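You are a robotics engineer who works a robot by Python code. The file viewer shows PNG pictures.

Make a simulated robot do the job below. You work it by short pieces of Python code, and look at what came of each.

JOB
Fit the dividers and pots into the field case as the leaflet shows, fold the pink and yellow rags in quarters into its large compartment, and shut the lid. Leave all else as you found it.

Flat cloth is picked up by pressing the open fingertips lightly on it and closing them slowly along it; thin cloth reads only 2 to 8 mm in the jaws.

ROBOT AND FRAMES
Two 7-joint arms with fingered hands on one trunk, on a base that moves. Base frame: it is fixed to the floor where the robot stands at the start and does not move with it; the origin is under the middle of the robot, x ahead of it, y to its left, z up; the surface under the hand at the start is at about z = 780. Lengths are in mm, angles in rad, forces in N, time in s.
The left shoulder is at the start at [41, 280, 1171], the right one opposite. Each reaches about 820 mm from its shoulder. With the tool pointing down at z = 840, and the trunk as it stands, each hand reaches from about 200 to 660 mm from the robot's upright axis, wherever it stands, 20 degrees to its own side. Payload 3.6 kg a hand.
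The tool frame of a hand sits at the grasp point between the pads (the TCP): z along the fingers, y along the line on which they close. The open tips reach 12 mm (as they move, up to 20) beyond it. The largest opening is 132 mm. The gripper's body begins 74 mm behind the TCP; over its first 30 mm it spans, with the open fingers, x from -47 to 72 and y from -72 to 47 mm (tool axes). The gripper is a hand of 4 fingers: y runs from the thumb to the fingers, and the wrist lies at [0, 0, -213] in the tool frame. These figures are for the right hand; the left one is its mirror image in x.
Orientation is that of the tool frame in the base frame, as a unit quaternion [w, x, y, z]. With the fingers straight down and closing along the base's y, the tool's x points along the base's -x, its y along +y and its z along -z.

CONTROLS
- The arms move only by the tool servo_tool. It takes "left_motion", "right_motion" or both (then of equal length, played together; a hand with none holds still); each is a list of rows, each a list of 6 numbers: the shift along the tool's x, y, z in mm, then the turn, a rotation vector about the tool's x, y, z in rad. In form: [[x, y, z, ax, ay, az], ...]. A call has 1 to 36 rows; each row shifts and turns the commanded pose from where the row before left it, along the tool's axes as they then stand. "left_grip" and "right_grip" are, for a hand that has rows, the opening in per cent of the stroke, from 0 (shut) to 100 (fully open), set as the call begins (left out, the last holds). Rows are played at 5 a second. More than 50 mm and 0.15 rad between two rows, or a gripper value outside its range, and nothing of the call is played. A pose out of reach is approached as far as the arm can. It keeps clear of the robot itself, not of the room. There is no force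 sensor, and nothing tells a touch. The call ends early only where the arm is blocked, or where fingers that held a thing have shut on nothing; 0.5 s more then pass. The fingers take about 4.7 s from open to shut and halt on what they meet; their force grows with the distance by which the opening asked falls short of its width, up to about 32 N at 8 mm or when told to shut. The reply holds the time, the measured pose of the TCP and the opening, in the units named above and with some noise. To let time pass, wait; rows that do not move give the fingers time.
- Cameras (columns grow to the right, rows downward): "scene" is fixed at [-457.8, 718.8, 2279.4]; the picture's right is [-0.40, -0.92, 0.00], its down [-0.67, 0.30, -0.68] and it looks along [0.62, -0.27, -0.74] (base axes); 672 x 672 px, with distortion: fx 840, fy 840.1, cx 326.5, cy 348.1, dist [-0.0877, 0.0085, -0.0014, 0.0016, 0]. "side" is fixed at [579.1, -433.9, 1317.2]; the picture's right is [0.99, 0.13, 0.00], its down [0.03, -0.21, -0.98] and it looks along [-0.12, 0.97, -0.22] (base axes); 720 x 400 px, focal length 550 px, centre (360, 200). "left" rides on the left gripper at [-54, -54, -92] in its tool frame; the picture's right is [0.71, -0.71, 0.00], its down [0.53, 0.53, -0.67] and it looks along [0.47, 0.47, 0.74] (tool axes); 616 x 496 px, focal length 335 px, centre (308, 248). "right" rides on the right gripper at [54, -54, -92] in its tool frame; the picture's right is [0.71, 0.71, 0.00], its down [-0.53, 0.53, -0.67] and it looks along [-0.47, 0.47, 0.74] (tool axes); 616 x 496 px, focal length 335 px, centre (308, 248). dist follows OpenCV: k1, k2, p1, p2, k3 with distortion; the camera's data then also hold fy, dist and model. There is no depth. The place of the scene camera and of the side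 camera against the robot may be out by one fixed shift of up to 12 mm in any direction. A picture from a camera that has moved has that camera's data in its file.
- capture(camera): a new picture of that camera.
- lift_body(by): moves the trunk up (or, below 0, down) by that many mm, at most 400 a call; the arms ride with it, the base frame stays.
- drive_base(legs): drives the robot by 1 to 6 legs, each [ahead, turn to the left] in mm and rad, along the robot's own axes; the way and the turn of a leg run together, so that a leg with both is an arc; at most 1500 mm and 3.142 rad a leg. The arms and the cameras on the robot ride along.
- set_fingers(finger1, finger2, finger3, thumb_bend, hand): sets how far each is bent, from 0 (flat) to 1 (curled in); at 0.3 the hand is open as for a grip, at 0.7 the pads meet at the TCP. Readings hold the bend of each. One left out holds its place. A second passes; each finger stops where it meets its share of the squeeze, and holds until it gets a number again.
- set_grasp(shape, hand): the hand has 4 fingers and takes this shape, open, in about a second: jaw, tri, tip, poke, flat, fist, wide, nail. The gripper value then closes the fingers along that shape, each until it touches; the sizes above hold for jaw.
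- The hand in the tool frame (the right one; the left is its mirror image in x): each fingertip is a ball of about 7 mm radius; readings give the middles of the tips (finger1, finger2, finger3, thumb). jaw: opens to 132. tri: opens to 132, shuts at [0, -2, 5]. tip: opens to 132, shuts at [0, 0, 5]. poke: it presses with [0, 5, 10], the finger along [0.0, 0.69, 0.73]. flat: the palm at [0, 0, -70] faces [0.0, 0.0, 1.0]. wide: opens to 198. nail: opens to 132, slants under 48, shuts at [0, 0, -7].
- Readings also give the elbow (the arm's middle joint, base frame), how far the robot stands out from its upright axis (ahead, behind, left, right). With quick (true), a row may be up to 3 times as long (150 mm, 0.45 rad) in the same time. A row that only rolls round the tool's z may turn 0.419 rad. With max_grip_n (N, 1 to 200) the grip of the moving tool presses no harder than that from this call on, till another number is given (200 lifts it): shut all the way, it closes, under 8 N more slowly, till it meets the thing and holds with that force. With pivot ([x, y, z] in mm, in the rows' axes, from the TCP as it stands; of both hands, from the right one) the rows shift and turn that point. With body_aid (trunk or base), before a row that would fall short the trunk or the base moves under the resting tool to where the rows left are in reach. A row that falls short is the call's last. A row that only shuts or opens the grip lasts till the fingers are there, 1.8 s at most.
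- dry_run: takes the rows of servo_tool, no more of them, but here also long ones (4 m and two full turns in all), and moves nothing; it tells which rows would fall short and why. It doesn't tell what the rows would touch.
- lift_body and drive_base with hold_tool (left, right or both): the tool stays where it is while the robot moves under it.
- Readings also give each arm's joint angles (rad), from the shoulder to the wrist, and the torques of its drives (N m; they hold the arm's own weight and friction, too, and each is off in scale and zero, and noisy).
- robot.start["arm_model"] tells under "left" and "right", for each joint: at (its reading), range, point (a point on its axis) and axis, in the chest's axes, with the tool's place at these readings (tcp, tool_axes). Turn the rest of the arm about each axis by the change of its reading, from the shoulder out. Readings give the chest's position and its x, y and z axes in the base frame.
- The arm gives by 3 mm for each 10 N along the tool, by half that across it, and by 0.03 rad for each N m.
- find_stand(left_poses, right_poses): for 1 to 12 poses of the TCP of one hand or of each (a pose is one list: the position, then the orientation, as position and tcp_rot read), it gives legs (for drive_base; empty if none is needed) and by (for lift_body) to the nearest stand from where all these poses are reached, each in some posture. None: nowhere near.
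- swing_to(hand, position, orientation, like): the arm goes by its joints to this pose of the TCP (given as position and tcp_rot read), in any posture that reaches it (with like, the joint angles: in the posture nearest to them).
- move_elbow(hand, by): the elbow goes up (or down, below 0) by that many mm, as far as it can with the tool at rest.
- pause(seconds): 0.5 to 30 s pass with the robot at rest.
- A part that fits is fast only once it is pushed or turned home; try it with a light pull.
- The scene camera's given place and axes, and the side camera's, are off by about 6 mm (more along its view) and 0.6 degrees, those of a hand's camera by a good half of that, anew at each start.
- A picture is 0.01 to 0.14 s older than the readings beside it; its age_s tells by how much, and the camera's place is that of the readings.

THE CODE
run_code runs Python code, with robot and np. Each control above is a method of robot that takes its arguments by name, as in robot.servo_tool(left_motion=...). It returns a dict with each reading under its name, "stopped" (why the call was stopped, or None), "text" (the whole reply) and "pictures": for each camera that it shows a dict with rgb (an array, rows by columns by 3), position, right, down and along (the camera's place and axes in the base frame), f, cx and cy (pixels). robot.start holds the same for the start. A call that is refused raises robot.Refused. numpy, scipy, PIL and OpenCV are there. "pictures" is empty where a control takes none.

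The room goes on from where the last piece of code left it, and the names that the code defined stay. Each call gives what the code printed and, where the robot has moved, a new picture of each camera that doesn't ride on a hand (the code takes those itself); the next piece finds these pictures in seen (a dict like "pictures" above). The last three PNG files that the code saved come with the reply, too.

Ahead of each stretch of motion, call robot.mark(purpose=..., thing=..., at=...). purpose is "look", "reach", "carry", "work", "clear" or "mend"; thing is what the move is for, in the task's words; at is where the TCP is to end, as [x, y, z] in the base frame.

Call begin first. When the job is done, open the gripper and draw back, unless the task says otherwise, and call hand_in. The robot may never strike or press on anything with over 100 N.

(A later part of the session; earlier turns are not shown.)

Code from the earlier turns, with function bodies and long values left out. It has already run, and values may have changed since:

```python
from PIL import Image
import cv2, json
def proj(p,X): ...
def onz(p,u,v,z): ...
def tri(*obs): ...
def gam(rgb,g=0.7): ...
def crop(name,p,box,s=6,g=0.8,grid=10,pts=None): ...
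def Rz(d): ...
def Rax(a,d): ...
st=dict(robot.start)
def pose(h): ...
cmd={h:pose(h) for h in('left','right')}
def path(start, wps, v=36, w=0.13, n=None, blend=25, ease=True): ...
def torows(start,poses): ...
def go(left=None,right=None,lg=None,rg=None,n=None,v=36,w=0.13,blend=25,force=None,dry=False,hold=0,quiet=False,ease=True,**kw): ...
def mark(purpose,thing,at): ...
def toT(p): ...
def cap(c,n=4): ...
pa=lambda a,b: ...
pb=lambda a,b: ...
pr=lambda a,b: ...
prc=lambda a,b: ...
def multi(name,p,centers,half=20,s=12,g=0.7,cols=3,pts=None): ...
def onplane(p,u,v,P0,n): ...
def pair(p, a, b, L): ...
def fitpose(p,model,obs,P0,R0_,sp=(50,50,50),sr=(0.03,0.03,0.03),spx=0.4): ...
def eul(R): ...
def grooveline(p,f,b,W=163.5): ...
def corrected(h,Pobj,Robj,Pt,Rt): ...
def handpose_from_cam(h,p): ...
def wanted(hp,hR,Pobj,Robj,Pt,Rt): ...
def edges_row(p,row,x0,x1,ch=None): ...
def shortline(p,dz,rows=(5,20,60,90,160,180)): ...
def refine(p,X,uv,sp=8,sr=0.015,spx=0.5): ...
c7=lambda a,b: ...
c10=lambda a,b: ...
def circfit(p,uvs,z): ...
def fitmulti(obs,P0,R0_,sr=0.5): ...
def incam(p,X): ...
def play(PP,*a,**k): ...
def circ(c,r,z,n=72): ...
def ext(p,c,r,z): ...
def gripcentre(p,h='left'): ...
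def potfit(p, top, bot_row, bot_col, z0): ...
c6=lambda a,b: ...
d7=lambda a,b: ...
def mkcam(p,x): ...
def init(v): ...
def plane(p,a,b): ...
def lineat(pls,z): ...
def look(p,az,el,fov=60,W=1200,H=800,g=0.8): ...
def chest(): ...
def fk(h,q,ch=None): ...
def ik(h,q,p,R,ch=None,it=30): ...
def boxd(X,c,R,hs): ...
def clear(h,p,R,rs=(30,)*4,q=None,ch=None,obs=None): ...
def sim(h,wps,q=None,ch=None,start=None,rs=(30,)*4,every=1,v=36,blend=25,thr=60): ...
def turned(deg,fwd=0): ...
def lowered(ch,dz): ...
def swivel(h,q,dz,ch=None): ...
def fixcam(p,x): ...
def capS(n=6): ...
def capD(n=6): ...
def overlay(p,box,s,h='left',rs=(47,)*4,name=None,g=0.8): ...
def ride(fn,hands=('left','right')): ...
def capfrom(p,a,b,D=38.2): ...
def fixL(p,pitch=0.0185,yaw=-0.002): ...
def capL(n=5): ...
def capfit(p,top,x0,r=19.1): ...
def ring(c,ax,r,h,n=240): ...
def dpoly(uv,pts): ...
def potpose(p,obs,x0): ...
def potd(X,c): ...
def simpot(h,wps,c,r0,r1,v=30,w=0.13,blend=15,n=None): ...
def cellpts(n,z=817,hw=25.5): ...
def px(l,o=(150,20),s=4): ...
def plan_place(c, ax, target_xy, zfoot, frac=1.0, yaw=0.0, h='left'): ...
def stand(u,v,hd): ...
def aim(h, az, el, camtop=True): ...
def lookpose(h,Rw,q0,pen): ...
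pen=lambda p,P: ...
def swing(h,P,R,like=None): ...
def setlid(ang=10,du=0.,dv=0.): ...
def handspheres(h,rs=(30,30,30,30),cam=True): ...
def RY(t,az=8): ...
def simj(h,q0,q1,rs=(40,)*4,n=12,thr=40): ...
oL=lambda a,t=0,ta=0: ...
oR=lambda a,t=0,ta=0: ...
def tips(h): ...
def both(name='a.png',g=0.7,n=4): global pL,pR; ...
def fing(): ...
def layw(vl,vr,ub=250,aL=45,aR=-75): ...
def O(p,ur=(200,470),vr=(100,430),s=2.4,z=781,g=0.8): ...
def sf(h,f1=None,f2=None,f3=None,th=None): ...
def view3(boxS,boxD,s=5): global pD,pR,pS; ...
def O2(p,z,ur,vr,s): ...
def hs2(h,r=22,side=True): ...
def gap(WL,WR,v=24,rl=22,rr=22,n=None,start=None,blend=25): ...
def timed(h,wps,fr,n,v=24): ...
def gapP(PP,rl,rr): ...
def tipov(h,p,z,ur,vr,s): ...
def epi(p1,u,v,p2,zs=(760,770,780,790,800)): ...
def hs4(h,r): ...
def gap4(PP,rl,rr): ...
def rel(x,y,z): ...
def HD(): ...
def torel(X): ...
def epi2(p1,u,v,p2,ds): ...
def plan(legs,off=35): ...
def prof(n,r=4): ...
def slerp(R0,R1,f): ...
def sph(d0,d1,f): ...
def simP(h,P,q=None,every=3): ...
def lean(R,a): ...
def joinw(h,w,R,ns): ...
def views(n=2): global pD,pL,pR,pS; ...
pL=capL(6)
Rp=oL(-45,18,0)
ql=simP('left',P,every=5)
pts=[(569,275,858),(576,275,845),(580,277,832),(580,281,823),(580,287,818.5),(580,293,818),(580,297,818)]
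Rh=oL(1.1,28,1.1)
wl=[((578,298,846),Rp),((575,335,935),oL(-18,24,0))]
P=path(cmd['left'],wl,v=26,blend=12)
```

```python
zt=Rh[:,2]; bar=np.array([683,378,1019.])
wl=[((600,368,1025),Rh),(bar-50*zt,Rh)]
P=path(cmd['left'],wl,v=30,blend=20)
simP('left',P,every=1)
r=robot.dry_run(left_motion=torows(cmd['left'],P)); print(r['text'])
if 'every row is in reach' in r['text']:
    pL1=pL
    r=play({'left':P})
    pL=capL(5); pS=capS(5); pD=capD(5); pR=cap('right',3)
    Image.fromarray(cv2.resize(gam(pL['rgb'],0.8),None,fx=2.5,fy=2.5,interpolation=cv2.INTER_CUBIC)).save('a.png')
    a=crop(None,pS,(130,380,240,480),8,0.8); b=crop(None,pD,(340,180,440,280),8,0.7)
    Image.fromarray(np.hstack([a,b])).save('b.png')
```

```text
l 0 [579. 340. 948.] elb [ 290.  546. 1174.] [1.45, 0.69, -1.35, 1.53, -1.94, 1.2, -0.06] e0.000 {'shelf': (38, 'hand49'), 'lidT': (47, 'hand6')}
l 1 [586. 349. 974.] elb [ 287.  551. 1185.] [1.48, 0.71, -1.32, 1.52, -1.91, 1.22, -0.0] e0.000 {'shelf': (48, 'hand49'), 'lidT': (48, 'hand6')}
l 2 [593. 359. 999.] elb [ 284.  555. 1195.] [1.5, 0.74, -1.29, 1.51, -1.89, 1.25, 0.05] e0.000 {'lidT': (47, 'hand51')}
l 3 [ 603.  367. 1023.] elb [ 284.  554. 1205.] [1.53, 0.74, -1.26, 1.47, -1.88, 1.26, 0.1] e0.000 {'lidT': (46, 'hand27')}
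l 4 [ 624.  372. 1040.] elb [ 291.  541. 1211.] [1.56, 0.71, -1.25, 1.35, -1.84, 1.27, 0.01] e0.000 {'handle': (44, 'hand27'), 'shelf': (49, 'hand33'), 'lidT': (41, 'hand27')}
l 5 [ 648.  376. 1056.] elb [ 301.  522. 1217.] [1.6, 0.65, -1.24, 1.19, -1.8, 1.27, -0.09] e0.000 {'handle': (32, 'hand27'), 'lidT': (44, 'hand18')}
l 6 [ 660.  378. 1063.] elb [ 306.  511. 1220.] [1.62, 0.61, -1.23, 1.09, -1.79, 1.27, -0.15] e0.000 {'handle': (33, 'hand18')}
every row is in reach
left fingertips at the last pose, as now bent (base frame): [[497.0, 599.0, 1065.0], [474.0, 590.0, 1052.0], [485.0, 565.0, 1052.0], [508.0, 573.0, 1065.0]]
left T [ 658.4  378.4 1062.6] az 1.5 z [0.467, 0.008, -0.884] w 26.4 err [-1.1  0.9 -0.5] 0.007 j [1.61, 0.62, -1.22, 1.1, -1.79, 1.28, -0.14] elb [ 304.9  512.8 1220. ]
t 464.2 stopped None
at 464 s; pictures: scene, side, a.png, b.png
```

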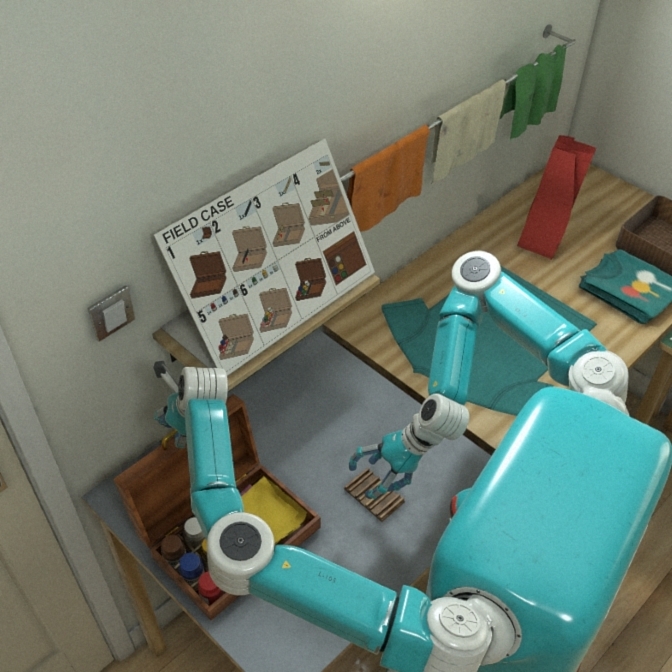

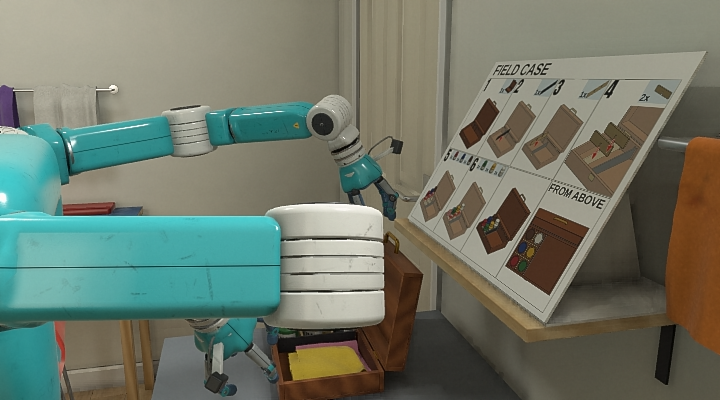

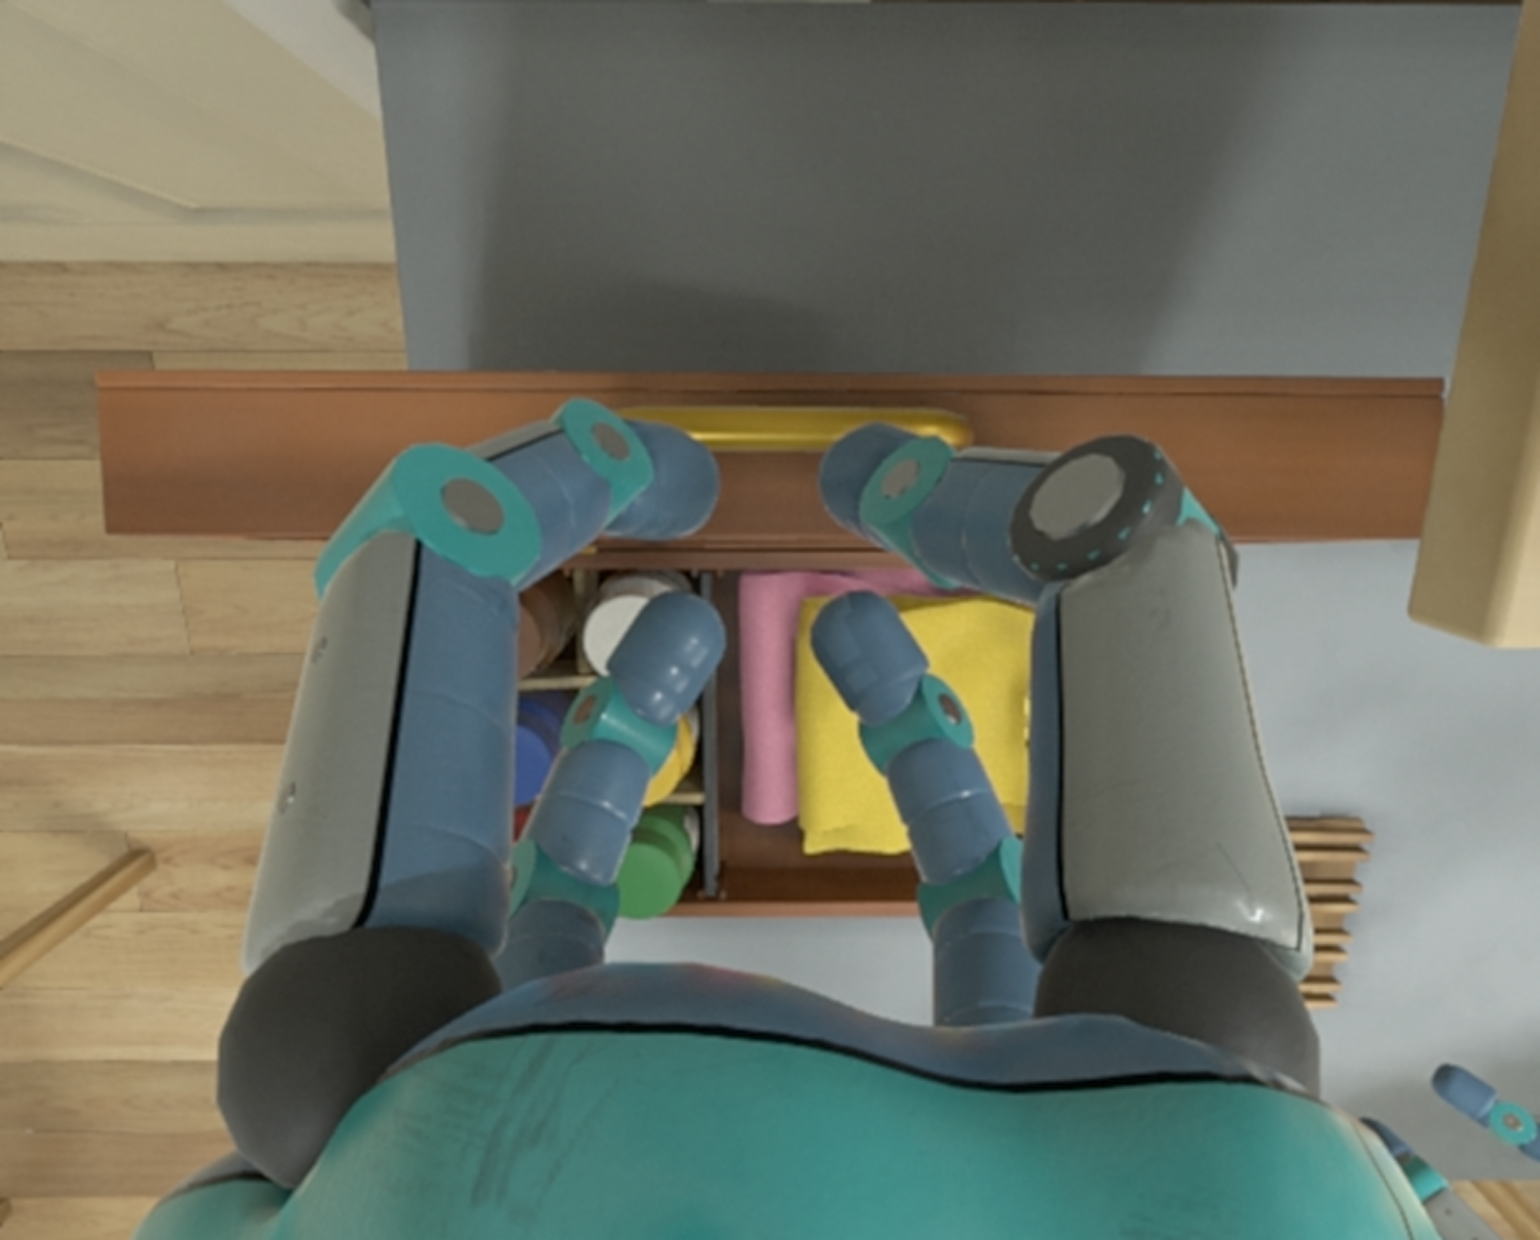

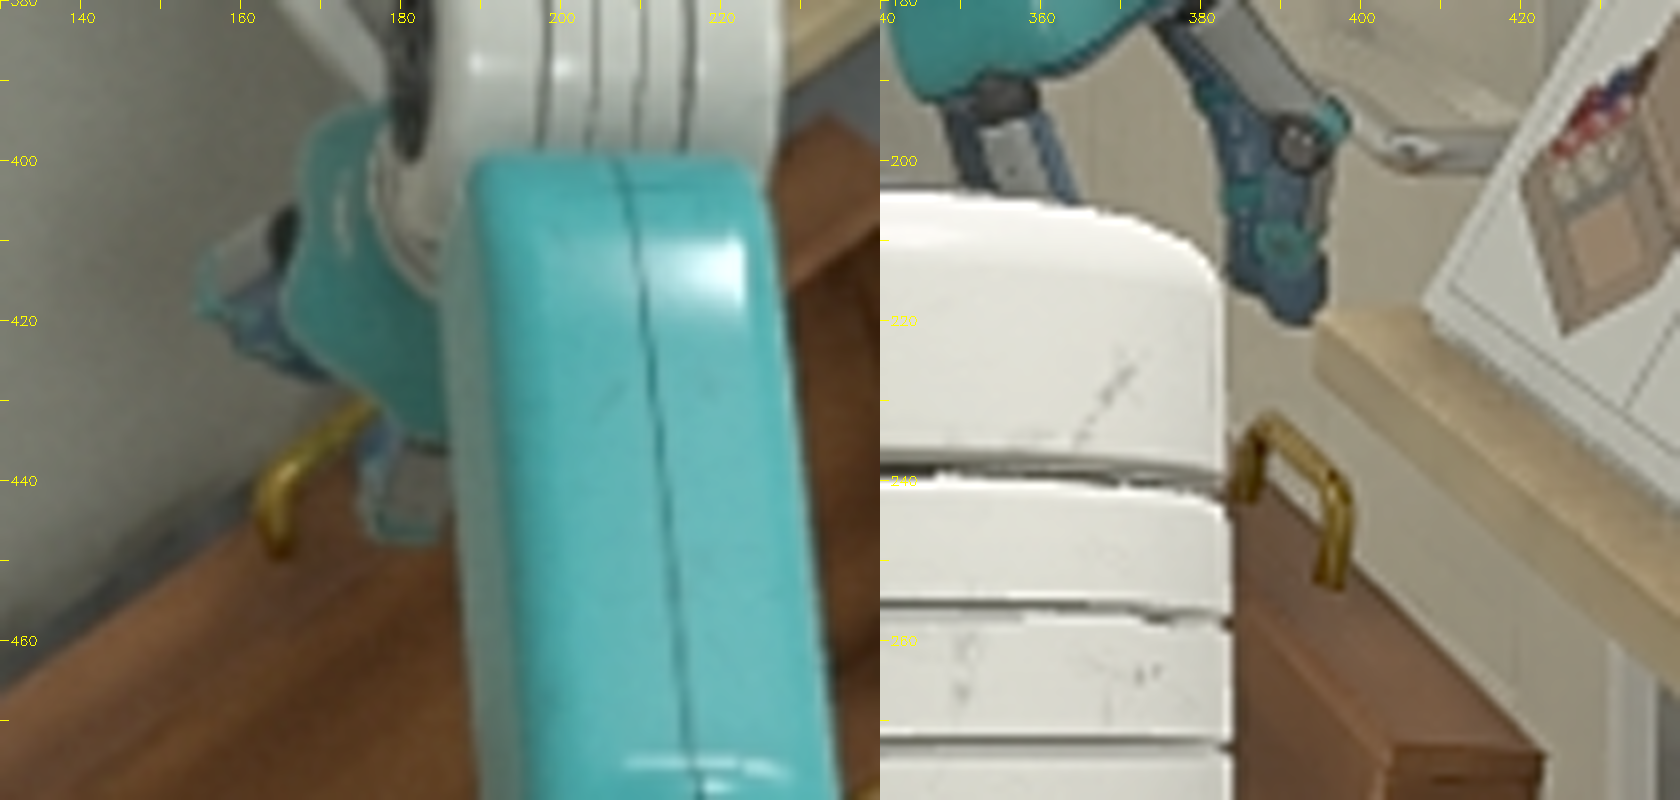

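```python
print('bar R',tri((pL,379,171.5),(pD,396.5,241.5)))
print('bar L',tri((pL,250,170.5),(pD,388,233.5)),tri((pL,250,170.5),(pS,164.5,440.5)))
print('lid back right',tri((pL,576.8,151.5),(pD,423.5,274.3)))
for z in (992,994,996,998): print(z,onz(pL,576.8,151.5,z),onz(pL,39,148.8,z),onz(pL,43,213,z+6))
for z in (1016,1019,1022): print(z,onz(pL,308,171.2,z),onz(pL,308,162.5,z),onz(pL,308,180,z))
# hinge knuckles from the earlier view
for z in (820,822,824): print('hinge',z,onz(pL1,384,82,z),onz(pL1,131,169,z))
crop('a.png',pL1,(330,30,500,120),8,0.7)
print(tips('left').round(1), proj(pD,tips('left')).round(1))
```

```text
bar R (array([ 682.6,  346.2, 1019.5]), [1.6, 1.6])
bar L (array([ 682.2,  406.4, 1018.1]), [1.0, 1.0]) (array([ 683.3,  407. , 1014.8]), [0.4, 0.4])
lid back right (array([696.7, 235.1, 993.1]), [0.4, 0.4])
992 [697.1 234.2 992. ] [691.7 523.8 992. ] [657.9 522.3 998. ]
994 [697.  235.7 994. ] [691.7 522.3 994. ] [ 658.2  520.7 1000. ]
996 [696.9 237.2 996. ] [691.6 520.7 996. ] [ 658.5  519.1 1002. ]
998 [696.7 238.8 998. ] [691.5 519.2 998. ] [ 658.8  517.6 1004. ]
1016 [ 683.5  378.9 1016. ] [ 687.5  379.  1016. ] [ 679.4  378.8 1016. ]
1019 [ 683.5  378.9 1019. ] [ 687.4  378.9 1019. ] [ 679.4  378.8 1019. ]
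1022 [ 683.5  378.9 1022. ] [ 687.3  378.9 1022. ] [ 679.5  378.8 1022. ]
hinge 820 [630.8 285.7 820. ] [628.2 468.  820. ]
hinge 822 [630.6 285.9 822. ] [628.  466.6 822. ]
hinge 824 [630.4 286.1 824. ] [627.8 465.3 824. ]
[[ 673.1  392.7 1064.9]
 [ 647.5  392.3 1051.3]
 [ 649.1  365.3 1052.4]
 [ 674.4  364.2 1064.4]] [[386.1 212.6]
 [373.4 220.1]
 [377.7 223.1]
 [390.8 216.3]]
at 464 s; pictures: a.png
```

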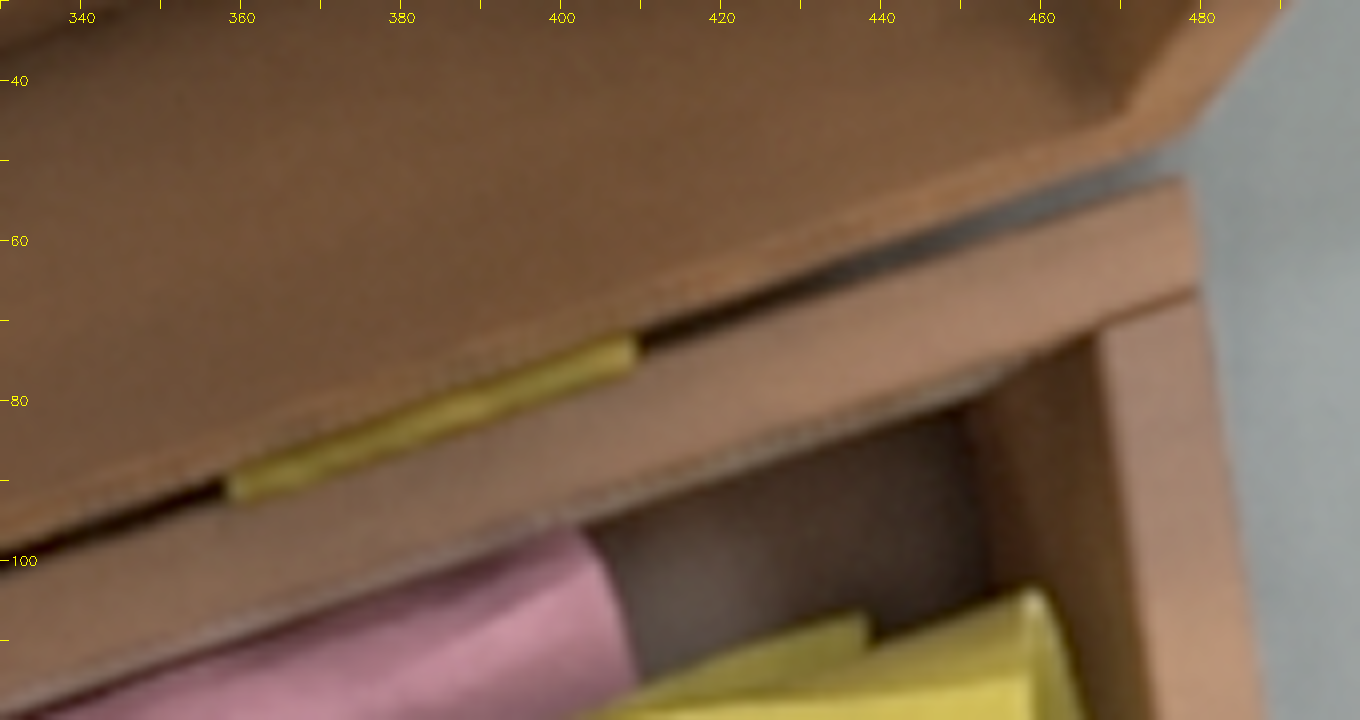

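```python
bar=np.array([683.3,377.2,1018.]); off=np.array([1.1,-0.8,0.5])
pg=bar-1.0*zt+off
r=go(left=[(pg,Rh)],v=14)
pL=capL(3); pD=capD(4)
a=crop(None,pL,(220,150,400,330),4.5,0.8); b=crop(None,pD,(360,200,441,281),10,0.7)
Image.fromarray(np.hstack([a,b])).save('a.png'); print(tips('left').round(1),proj(pL,np.array([bar,pose('left')[0]])).round(1))
```

```text
left T [ 682.5  377.2 1018.8] az 1.4 z [0.469, 0.008, -0.883] w 26.4 err [-1.5  0.8 -0.6] 0.005 j [1.57, 0.51, -1.25, 0.93, -1.81, 1.2, -0.21] elb [ 316.1  488.3 1196.1]
t 465.4 stopped None
[[ 697.1  391.5 1021.2]
 [ 671.6  391.2 1007.5]
 [ 673.2  364.1 1008.5]
 [ 698.4  363.  1020.7]] [[307.3 241.4]
 [307.1 244.1]]
at 465 s; pictures: scene, side, a.png
```

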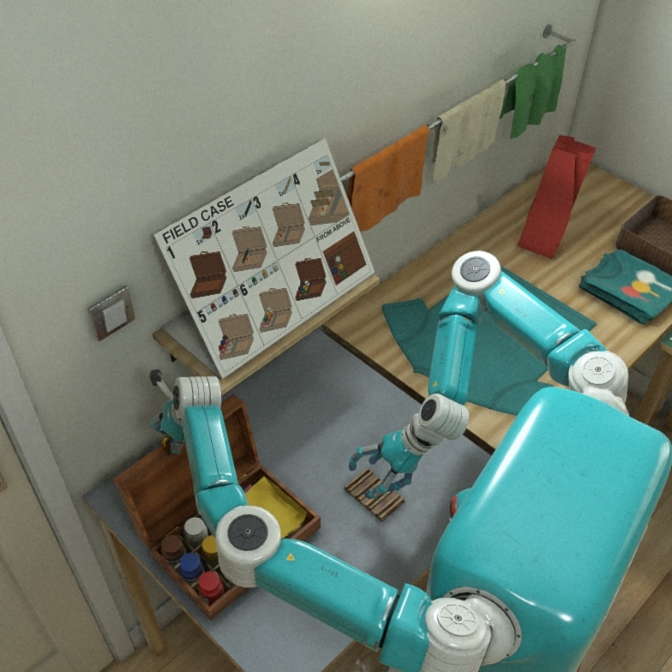

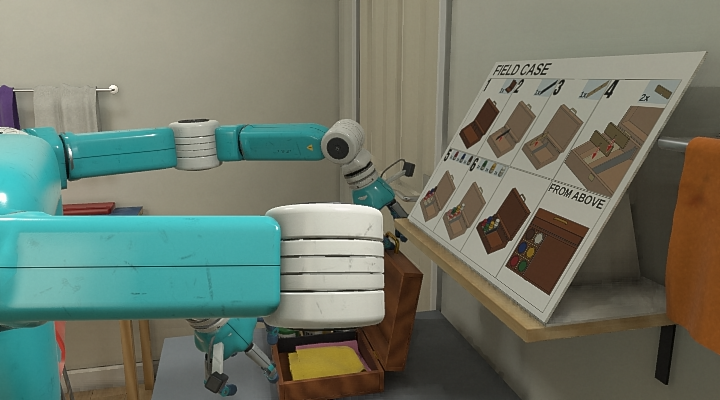

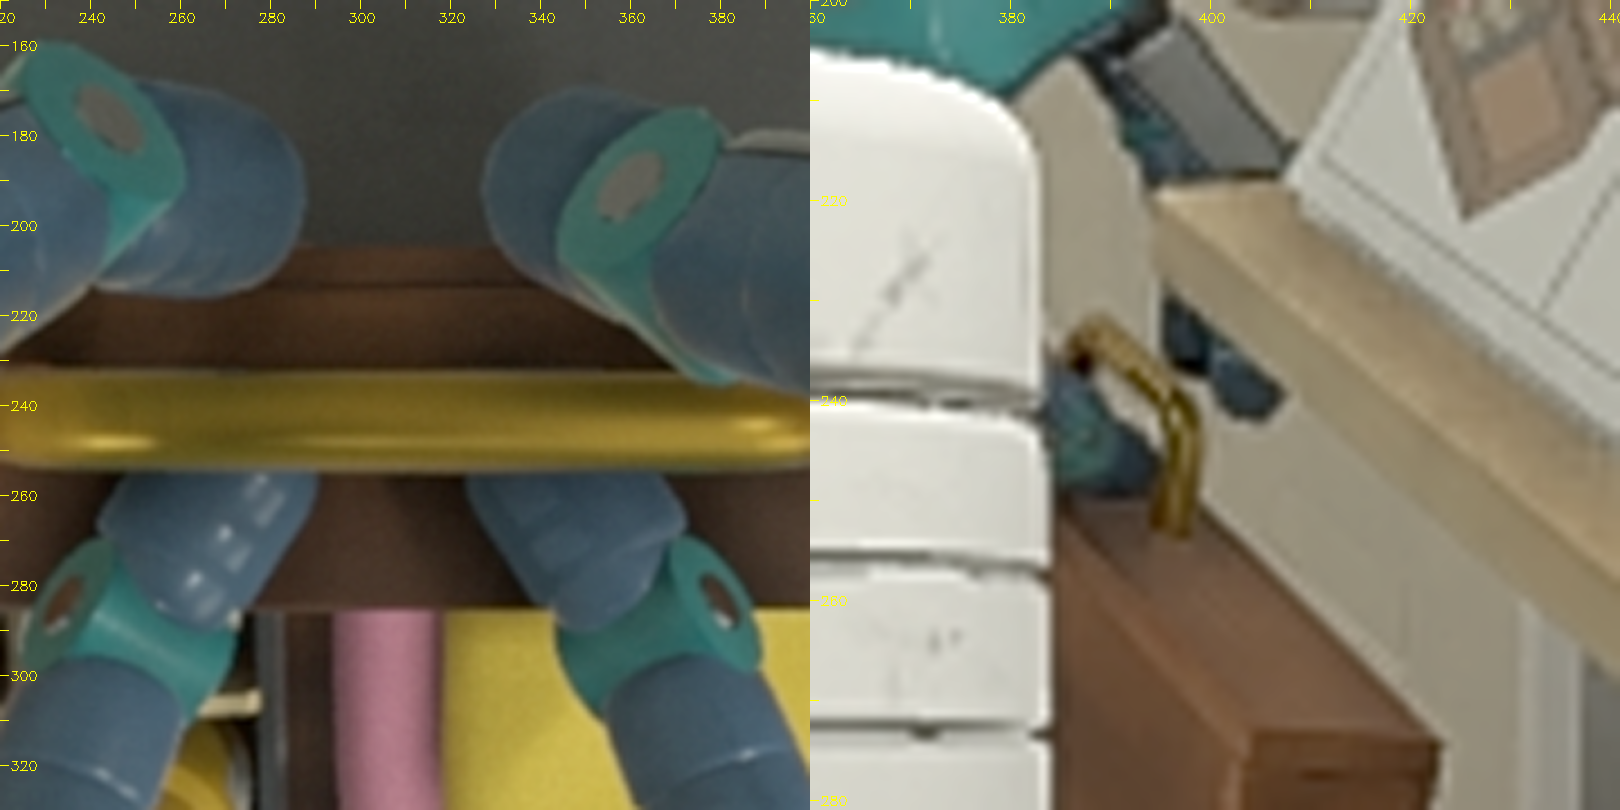

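```python
mark('work','the lid, shut it',(426.5,372,841.5))
r=play({'left':[cmd['left']]*2},lg=0,force=8); fing()
pL=capL(1); crop('a.png',pL,(200,140,420,340),4,0.8)
Hc=np.array([629.0,376.2,822.]); axv=Rz(1.1)@np.array([0,1.,0])
pm,_=pose('left'); offc=cmd['left'][0]-pm
barT=pose('left')[1].T@(np.array([682.7,377.2,1018.])-pm); print('bar in tool',barT,'off',offc)
def lidpose(th,l0=28,l1=62):
    R=oL(1.1,l0+(l1-l0)*th/100,1.1)
    b=Hc+Rax(axv,-th)@(np.array([682.7,377.2,1018.])-Hc)
    return (b-R@barT+offc*(1-th/100)+np.array([0.3,0,0.5])*th/100,R)
n=17; s=prof(n,3)
P=[lidpose(88*f) for f in s]
print([p.round().tolist() for p,R in P], lidpose(100)[0])
simP('left',P+[lidpose(100)],every=4)
r=robot.dry_run(left_motion=torows(cmd['left'],P+[lidpose(94),lidpose(100)])); print(r['text'])
```

```text
left T [ 682.6  377.3 1017.5] az 1.5 z [0.465, 0.009, -0.885] w 0.9 err [-1.3  0.9 -1.9] 0.008 j [1.57, 0.52, -1.25, 0.94, -1.81, 1.2, -0.21] elb [ 316.5  489.5 1195.9]
t 467.8 stopped None
left [[-6.2, 0.7, 4.8], [-0.1, 7.9, 4.3], [7.4, -0.7, 5.7], [0.6, -6.0, 5.1]] [20.8, 7.3, 5.5, 0.1, -0.7, -0.9, 0.1]
right [[43.0, 0.0, 4.4], [0.3, 43.5, 4.9], [-43.3, -0.7, 4.9], [0.0, -42.6, 5.0]] [8.4, 2.2, 4.0, 1.3, -0.2, 0.0, 0.2]
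bar in tool [-0.2 -0.3 -0.4] off [ 1.3 -0.9  1.9]
[[678.0, 376.0, 1021.0], [664.0, 376.0, 1024.0], [645.0, 376.0, 1026.0], [624.0, 375.0, 1026.0], [603.0, 375.0, 1024.0], [582.0, 375.0, 1020.0], [561.0, 374.0, 1014.0], [542.0, 374.0, 1006.0], [523.0, 374.0, 996.0], [506.0, 373.0, 984.0], [490.0, 373.0, 970.0], [475.0, 373.0, 954.0], [462.0, 373.0, 937.0], [451.0, 373.0, 919.0], [443.0, 373.0, 902.0], [438.0, 372.0, 889.0], [436.0, 372.0, 883.0]] [427.2 372.4 840.9]
l 0 [ 678.  376. 1021.] elb [ 314.  497. 1196.] [1.56, 0.54, -1.25, 0.99, -1.82, 1.19, -0.18] e0.000 {'handle': (-9, 'hand0'), 'shelf': (48, 'hand33'), 'lidP': (16, 'hand9'), 'lidT': (10, 'hand18')}
l 4 [ 603.  375. 1024.] elb [ 271.  575. 1201.] [1.5, 0.82, -1.28, 1.61, -2.03, 1.18, 0.22] e0.000 {'lidT': (47, 'hand27')}
l 8 [523. 374. 996.] elb [ 231.  619. 1182.] [1.37, 0.98, -1.32, 2.07, -2.36, 1.21, 0.56] e0.000 {}
l 12 [462. 373. 937.] elb [ 202.  637. 1128.] [1.15, 1.01, -1.41, 2.31, -2.84, 1.29, 0.8] e0.000 {}
l 16 [436. 372. 883.] elb [  45.  679. 1056.] [0.41, 1.2, -0.76, 2.39, -2.86, 1.32, 0.55] e0.587 {'case': (48, 'hand9')}
l 17 [427. 372. 841.] elb [-161.  627. 1039.] [-0.54, 1.08, 0.02, 2.47, -2.86, 1.36, 0.32] e1.430 {'table': (40, 'hand15'), 'case': (14, 'hand18')}
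left hand would fall short: row 14, 15, 16, 17, 18, 19 (row 14: joint 5 at its end (1 is at the shoulder); short by 16.0 mm and 0.035 rad; another posture of the arm reaches the last pose; with body_aid the robot looks for a place from which the rows are in reach)
left fingertips at the last pose, as now bent (base frame): [[277.0, 502.0, 841.0], [272.0, 501.0, 834.0], [277.0, 492.0, 833.0], [280.0, 494.0, 841.0]]
at 468 s; pictures: scene, side, a.png
```

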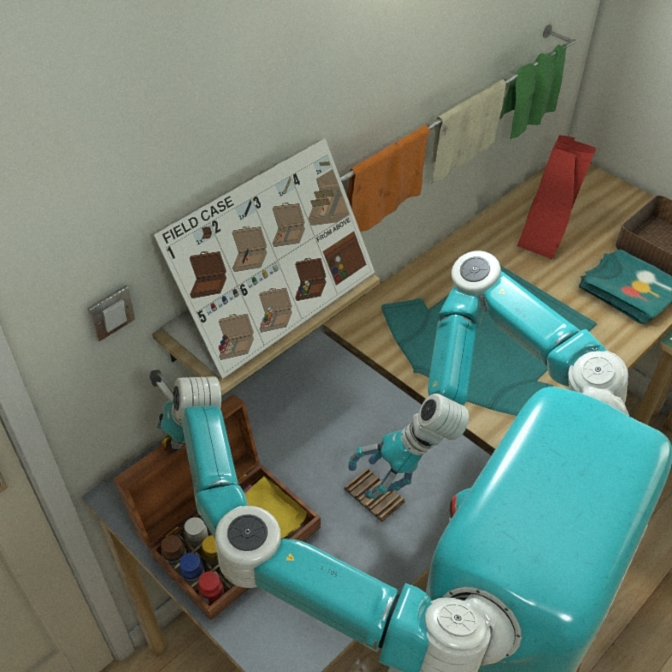

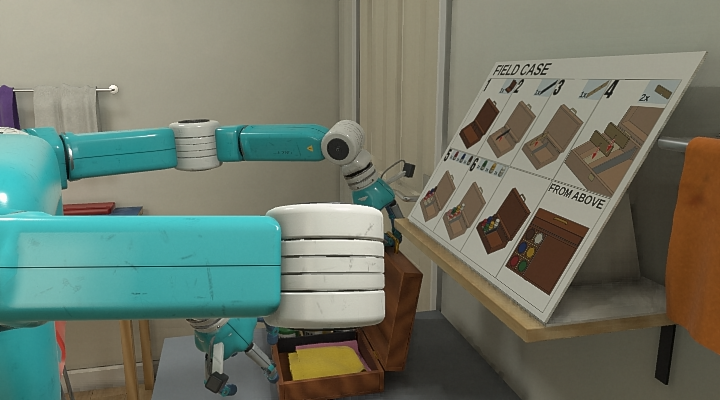

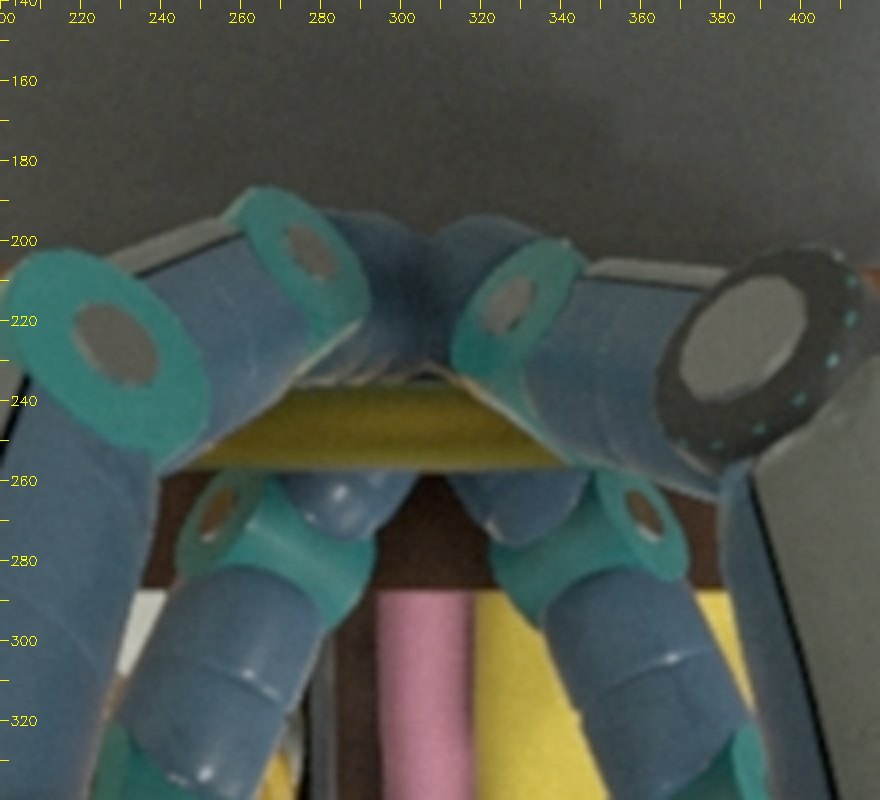

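```python
def lidpose(th,l0=28,l1=45,side=0):
    R=oL(1.1,l0+(l1-l0)*th/100,1.1)
    nrm=(R[:,0]+R[:,1])/np.sqrt(2)
    R=Rax(nrm,side*th/100)@R
    b=Hc+Rax(axv,-th)@(np.array([682.7,377.2,1018.])-Hc)
    barT_=np.array([0,0,-1.6])
    o=np.array([1.3,-0.9,0.6])*(1-th/100)+np.array([0.3,0,0.5])*th/100
    return (b-R@barT_+o,R)
print(lidpose(0)[0],cmd['left'][0])
for l1,side in [(40,0),(45,0),(50,0),(48,12),(48,-12)]:
    P=[lidpose(100*f,28,l1,side) for f in prof(19,3)]
    q=np.array(st['left_joint angles']); mx=0
    for p,R in P: q,e=ik('left',q,p,R); mx=max(mx,e)
    r=robot.dry_run(left_motion=torows(cmd['left'],P))
    print(l1,side,P[-1][1][:,2].round(2).tolist(),np.round(q,2).tolist(),'%.3f'%mx,r['text'].split('\n')[0][:110])
```

```text
[ 684.8  376.3 1017.2] [ 683.9  376.4 1019.4]
40 0 [0.64, 0.01, -0.77] [1.04, 0.94, -1.49, 2.21, -2.8, 1.23, 0.77] 0.000 every row is in reach
45 0 [0.71, 0.01, -0.71] [1.18, 1.07, -1.69, 2.25, -2.86, 1.21, 0.94] 0.255 left hand would fall short: row 18, 19 (row 18: joint 5 at its end (1 is at the shoulder); short by 13.0 mm an
50 0 [0.77, 0.01, -0.64] [1.08, 1.17, -1.58, 2.29, -2.86, 1.24, 0.88] 0.421 left hand would fall short: row 16, 17, 18 (row 16: joint 5 at its end (1 is at the shoulder); short by 8.0 mm
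48 12 [0.73, -0.19, -0.65] [0.38, 0.86, -0.83, 2.2, -2.86, 1.0, 0.16] 0.000 every row is in reach
48 -12 [0.72, 0.22, -0.65] [1.44, 0.7, -2.01, 2.18, -2.86, 1.47, 1.32] 0.000 every row is in reach
at 468 s; pictures: scene, side
```

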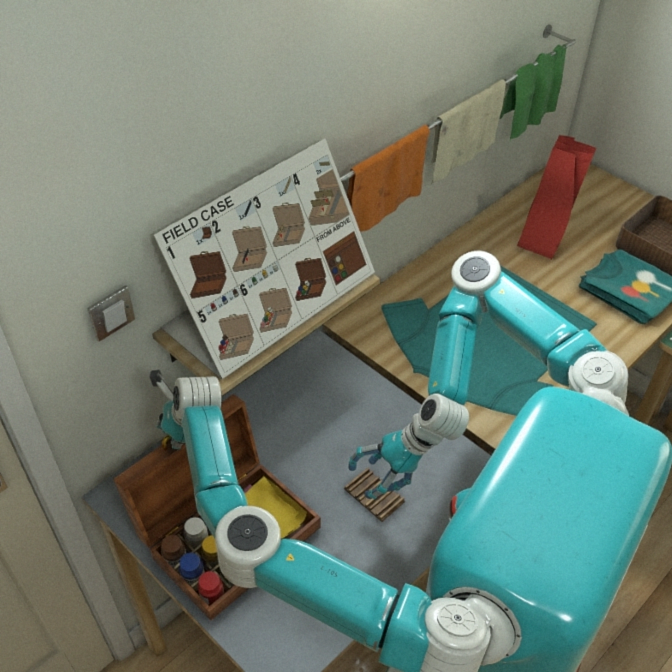

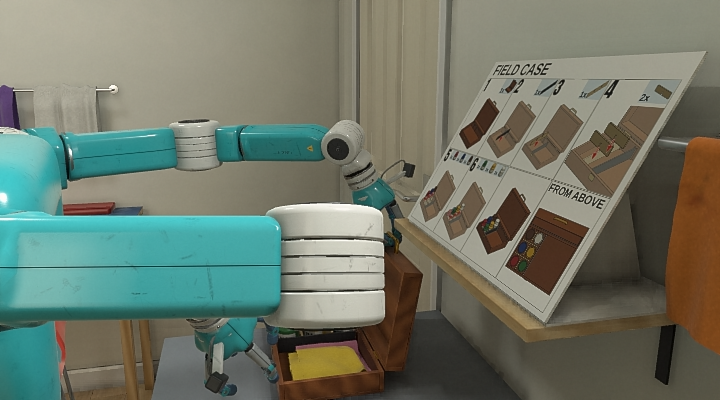

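```python
P=[lidpose(0.6,28,38)]+[lidpose(0.6+91.4*f,28,38) for f in prof(17,3)]
r=play({'left':P}); fing()
views(3)
```

```text
left T [431.4 372.3 871.3] az 1.6 z [0.606, 0.015, -0.795] w 0.6 err [-1.3  0.   3.2] 0.008 j [1.11, 0.97, -1.44, 2.24, -2.63, 1.27, 0.72] elb [ 203.5  632.5 1112.1]
t 471.7 stopped None
left [[-6.2, 0.7, 4.8], [-0.3, 7.2, 5.5], [6.1, -0.4, 3.3], [0.6, -6.0, 5.1]] [9.8, 3.7, 3.8, 3.0, -0.1, -0.1, 0.0]
right [[43.0, 0.0, 4.4], [0.3, 43.5, 4.9], [-43.3, -0.7, 4.9], [0.0, -42.6, 5.0]] [8.3, 2.4, 3.9, 1.3, -0.2, 0.1, 0.1]
at 472 s; pictures: scene, side, a.png, b.png
```

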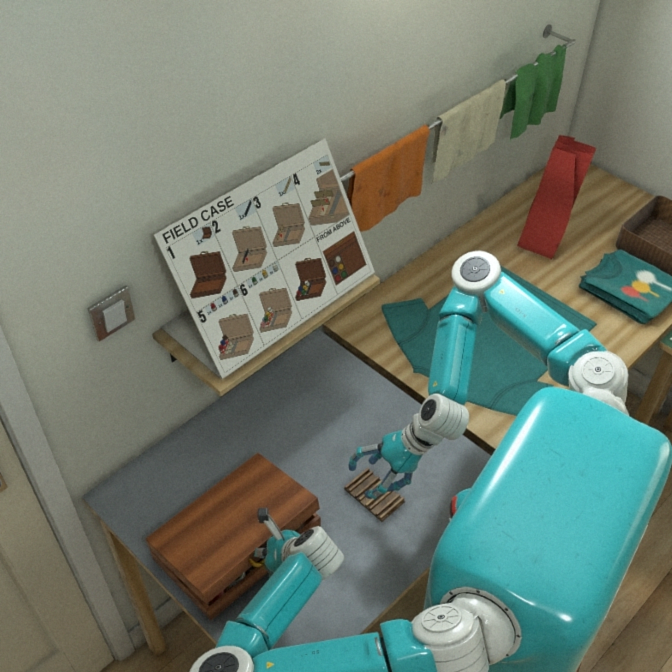

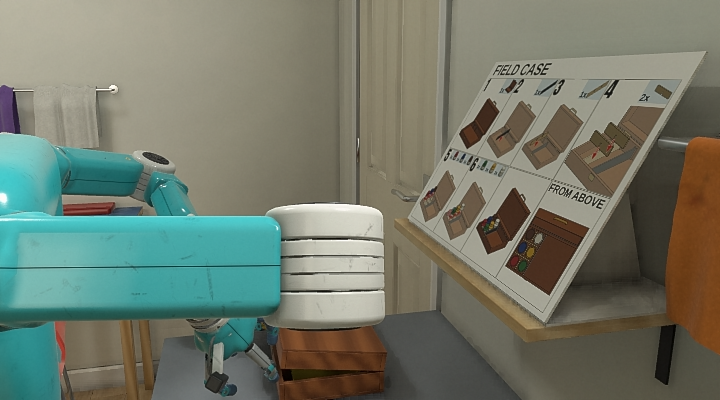

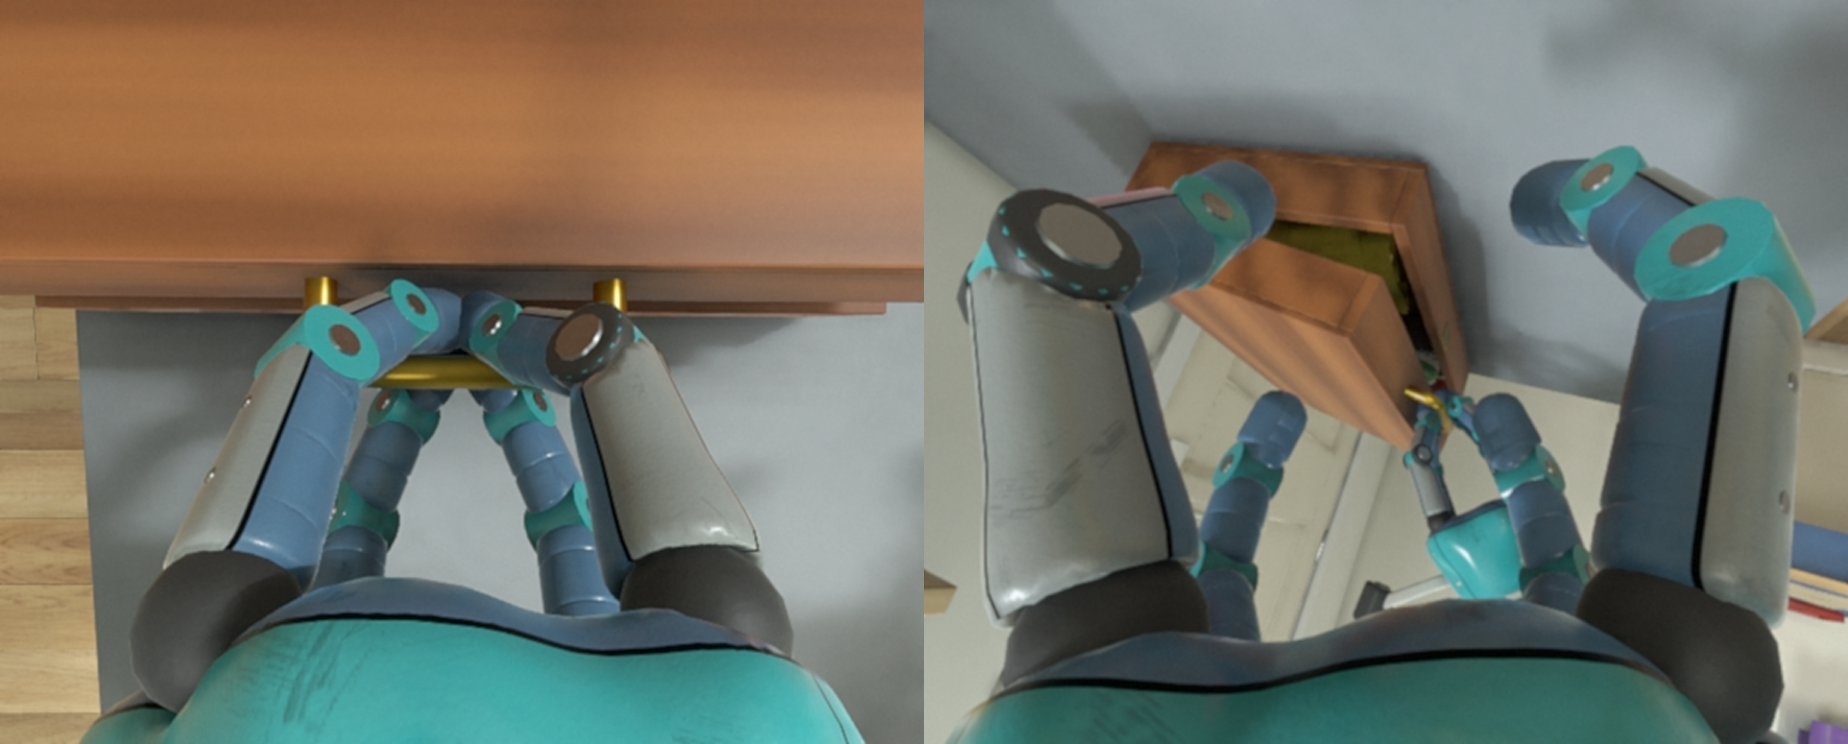

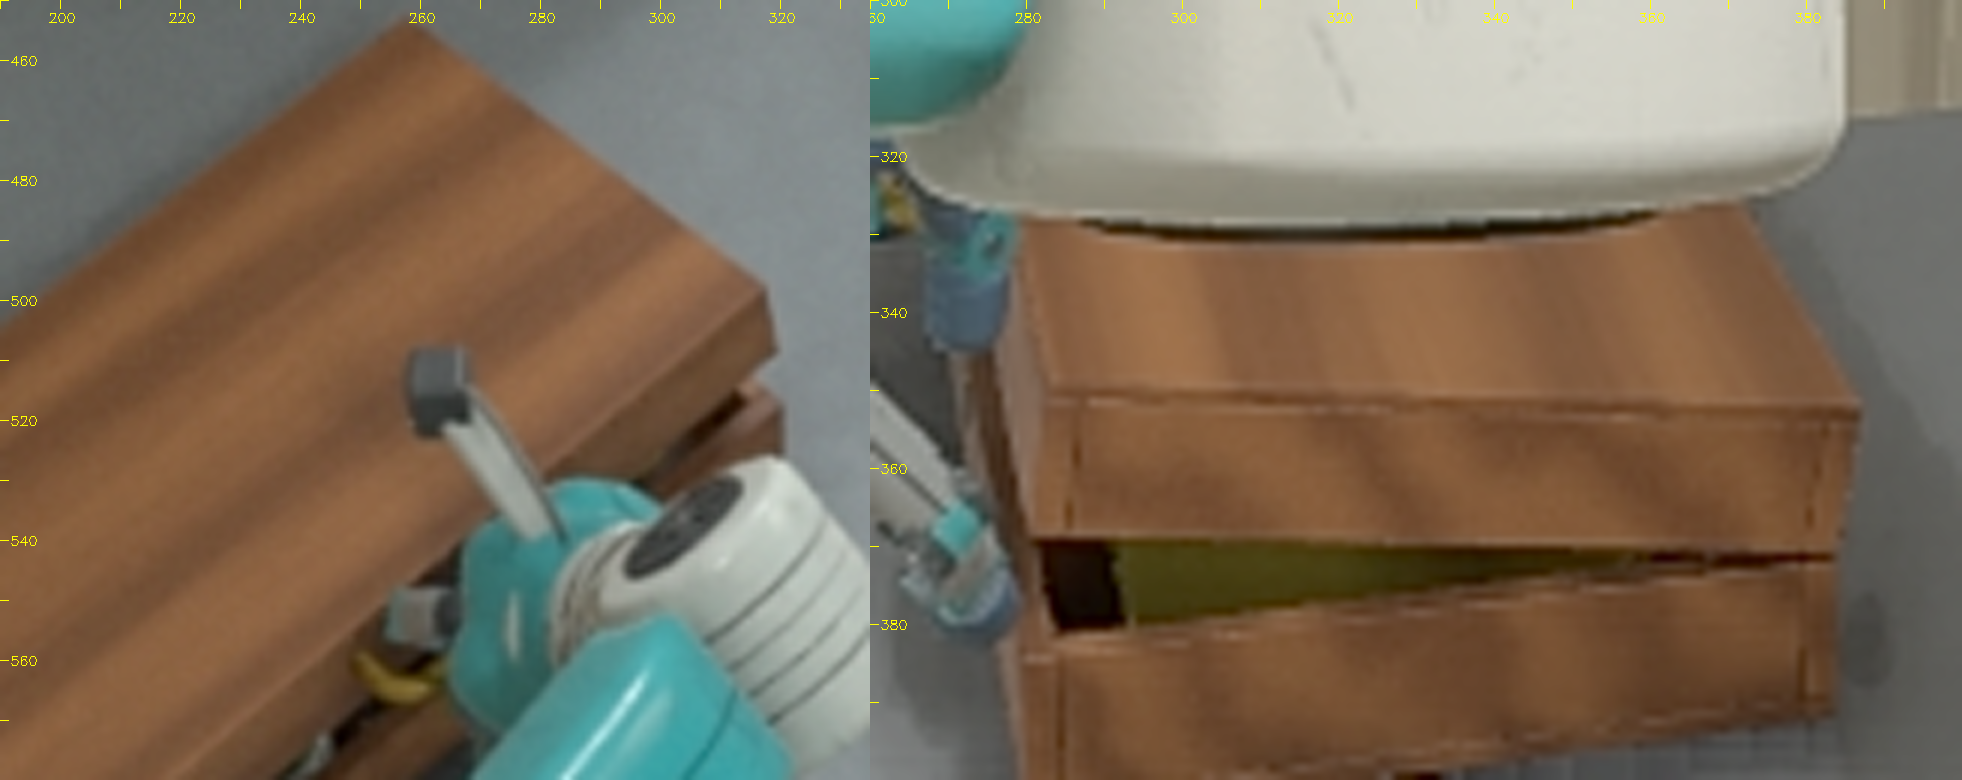

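```python
print({k:st[k] for k in st if 'chest' in k})
P=[lidpose(th,28,38) for th in (93.2,95.2,97.2,98.7,99.6,100.1)]
r=play({'left':P}); fing(); print({k:st[k] for k in st if 'chest' in k})
views(4)
crop('c.png',pR,(200,90,380,300),5,0.8)
```

```text
{'chest position': [4.9, 115.9, 1163.5], 'chest axes': [[0.8395, 0.5428, -0.025], [-0.5429, 0.8398, 0.0], [0.021, 0.0136, 0.9997]]}
left T [426.7 372.3 841.4] az 1.3 z [0.612, 0.017, -0.791] w 0.6 err [-1.3  0.   1.7] 0.008 j [1.04, 0.94, -1.47, 2.21, -2.73, 1.25, 0.74] elb [ 198.1  629.1 1089.9]
t 473.3 stopped None
left [[-6.2, 0.7, 4.8], [-0.8, 6.0, 5.7], [6.1, -0.4, 3.3], [0.6, -6.0, 5.1]] [9.7, 4.1, 3.7, 2.4, -0.3, -0.0, 0.0]
right [[43.0, 0.0, 4.4], [0.3, 43.5, 4.9], [-43.3, -0.7, 4.9], [0.0, -42.6, 5.0]] [8.3, 2.1, 4.0, 1.3, -0.2, 0.1, 0.1]
{'chest position': [4.6, 115.7, 1163.5], 'chest axes': [[0.8395, 0.5428, -0.0247], [-0.5429, 0.8398, 0.0], [0.0207, 0.0134, 0.9997]]}
at 473 s; pictures: scene, side, a.png, b.png, c.png
```

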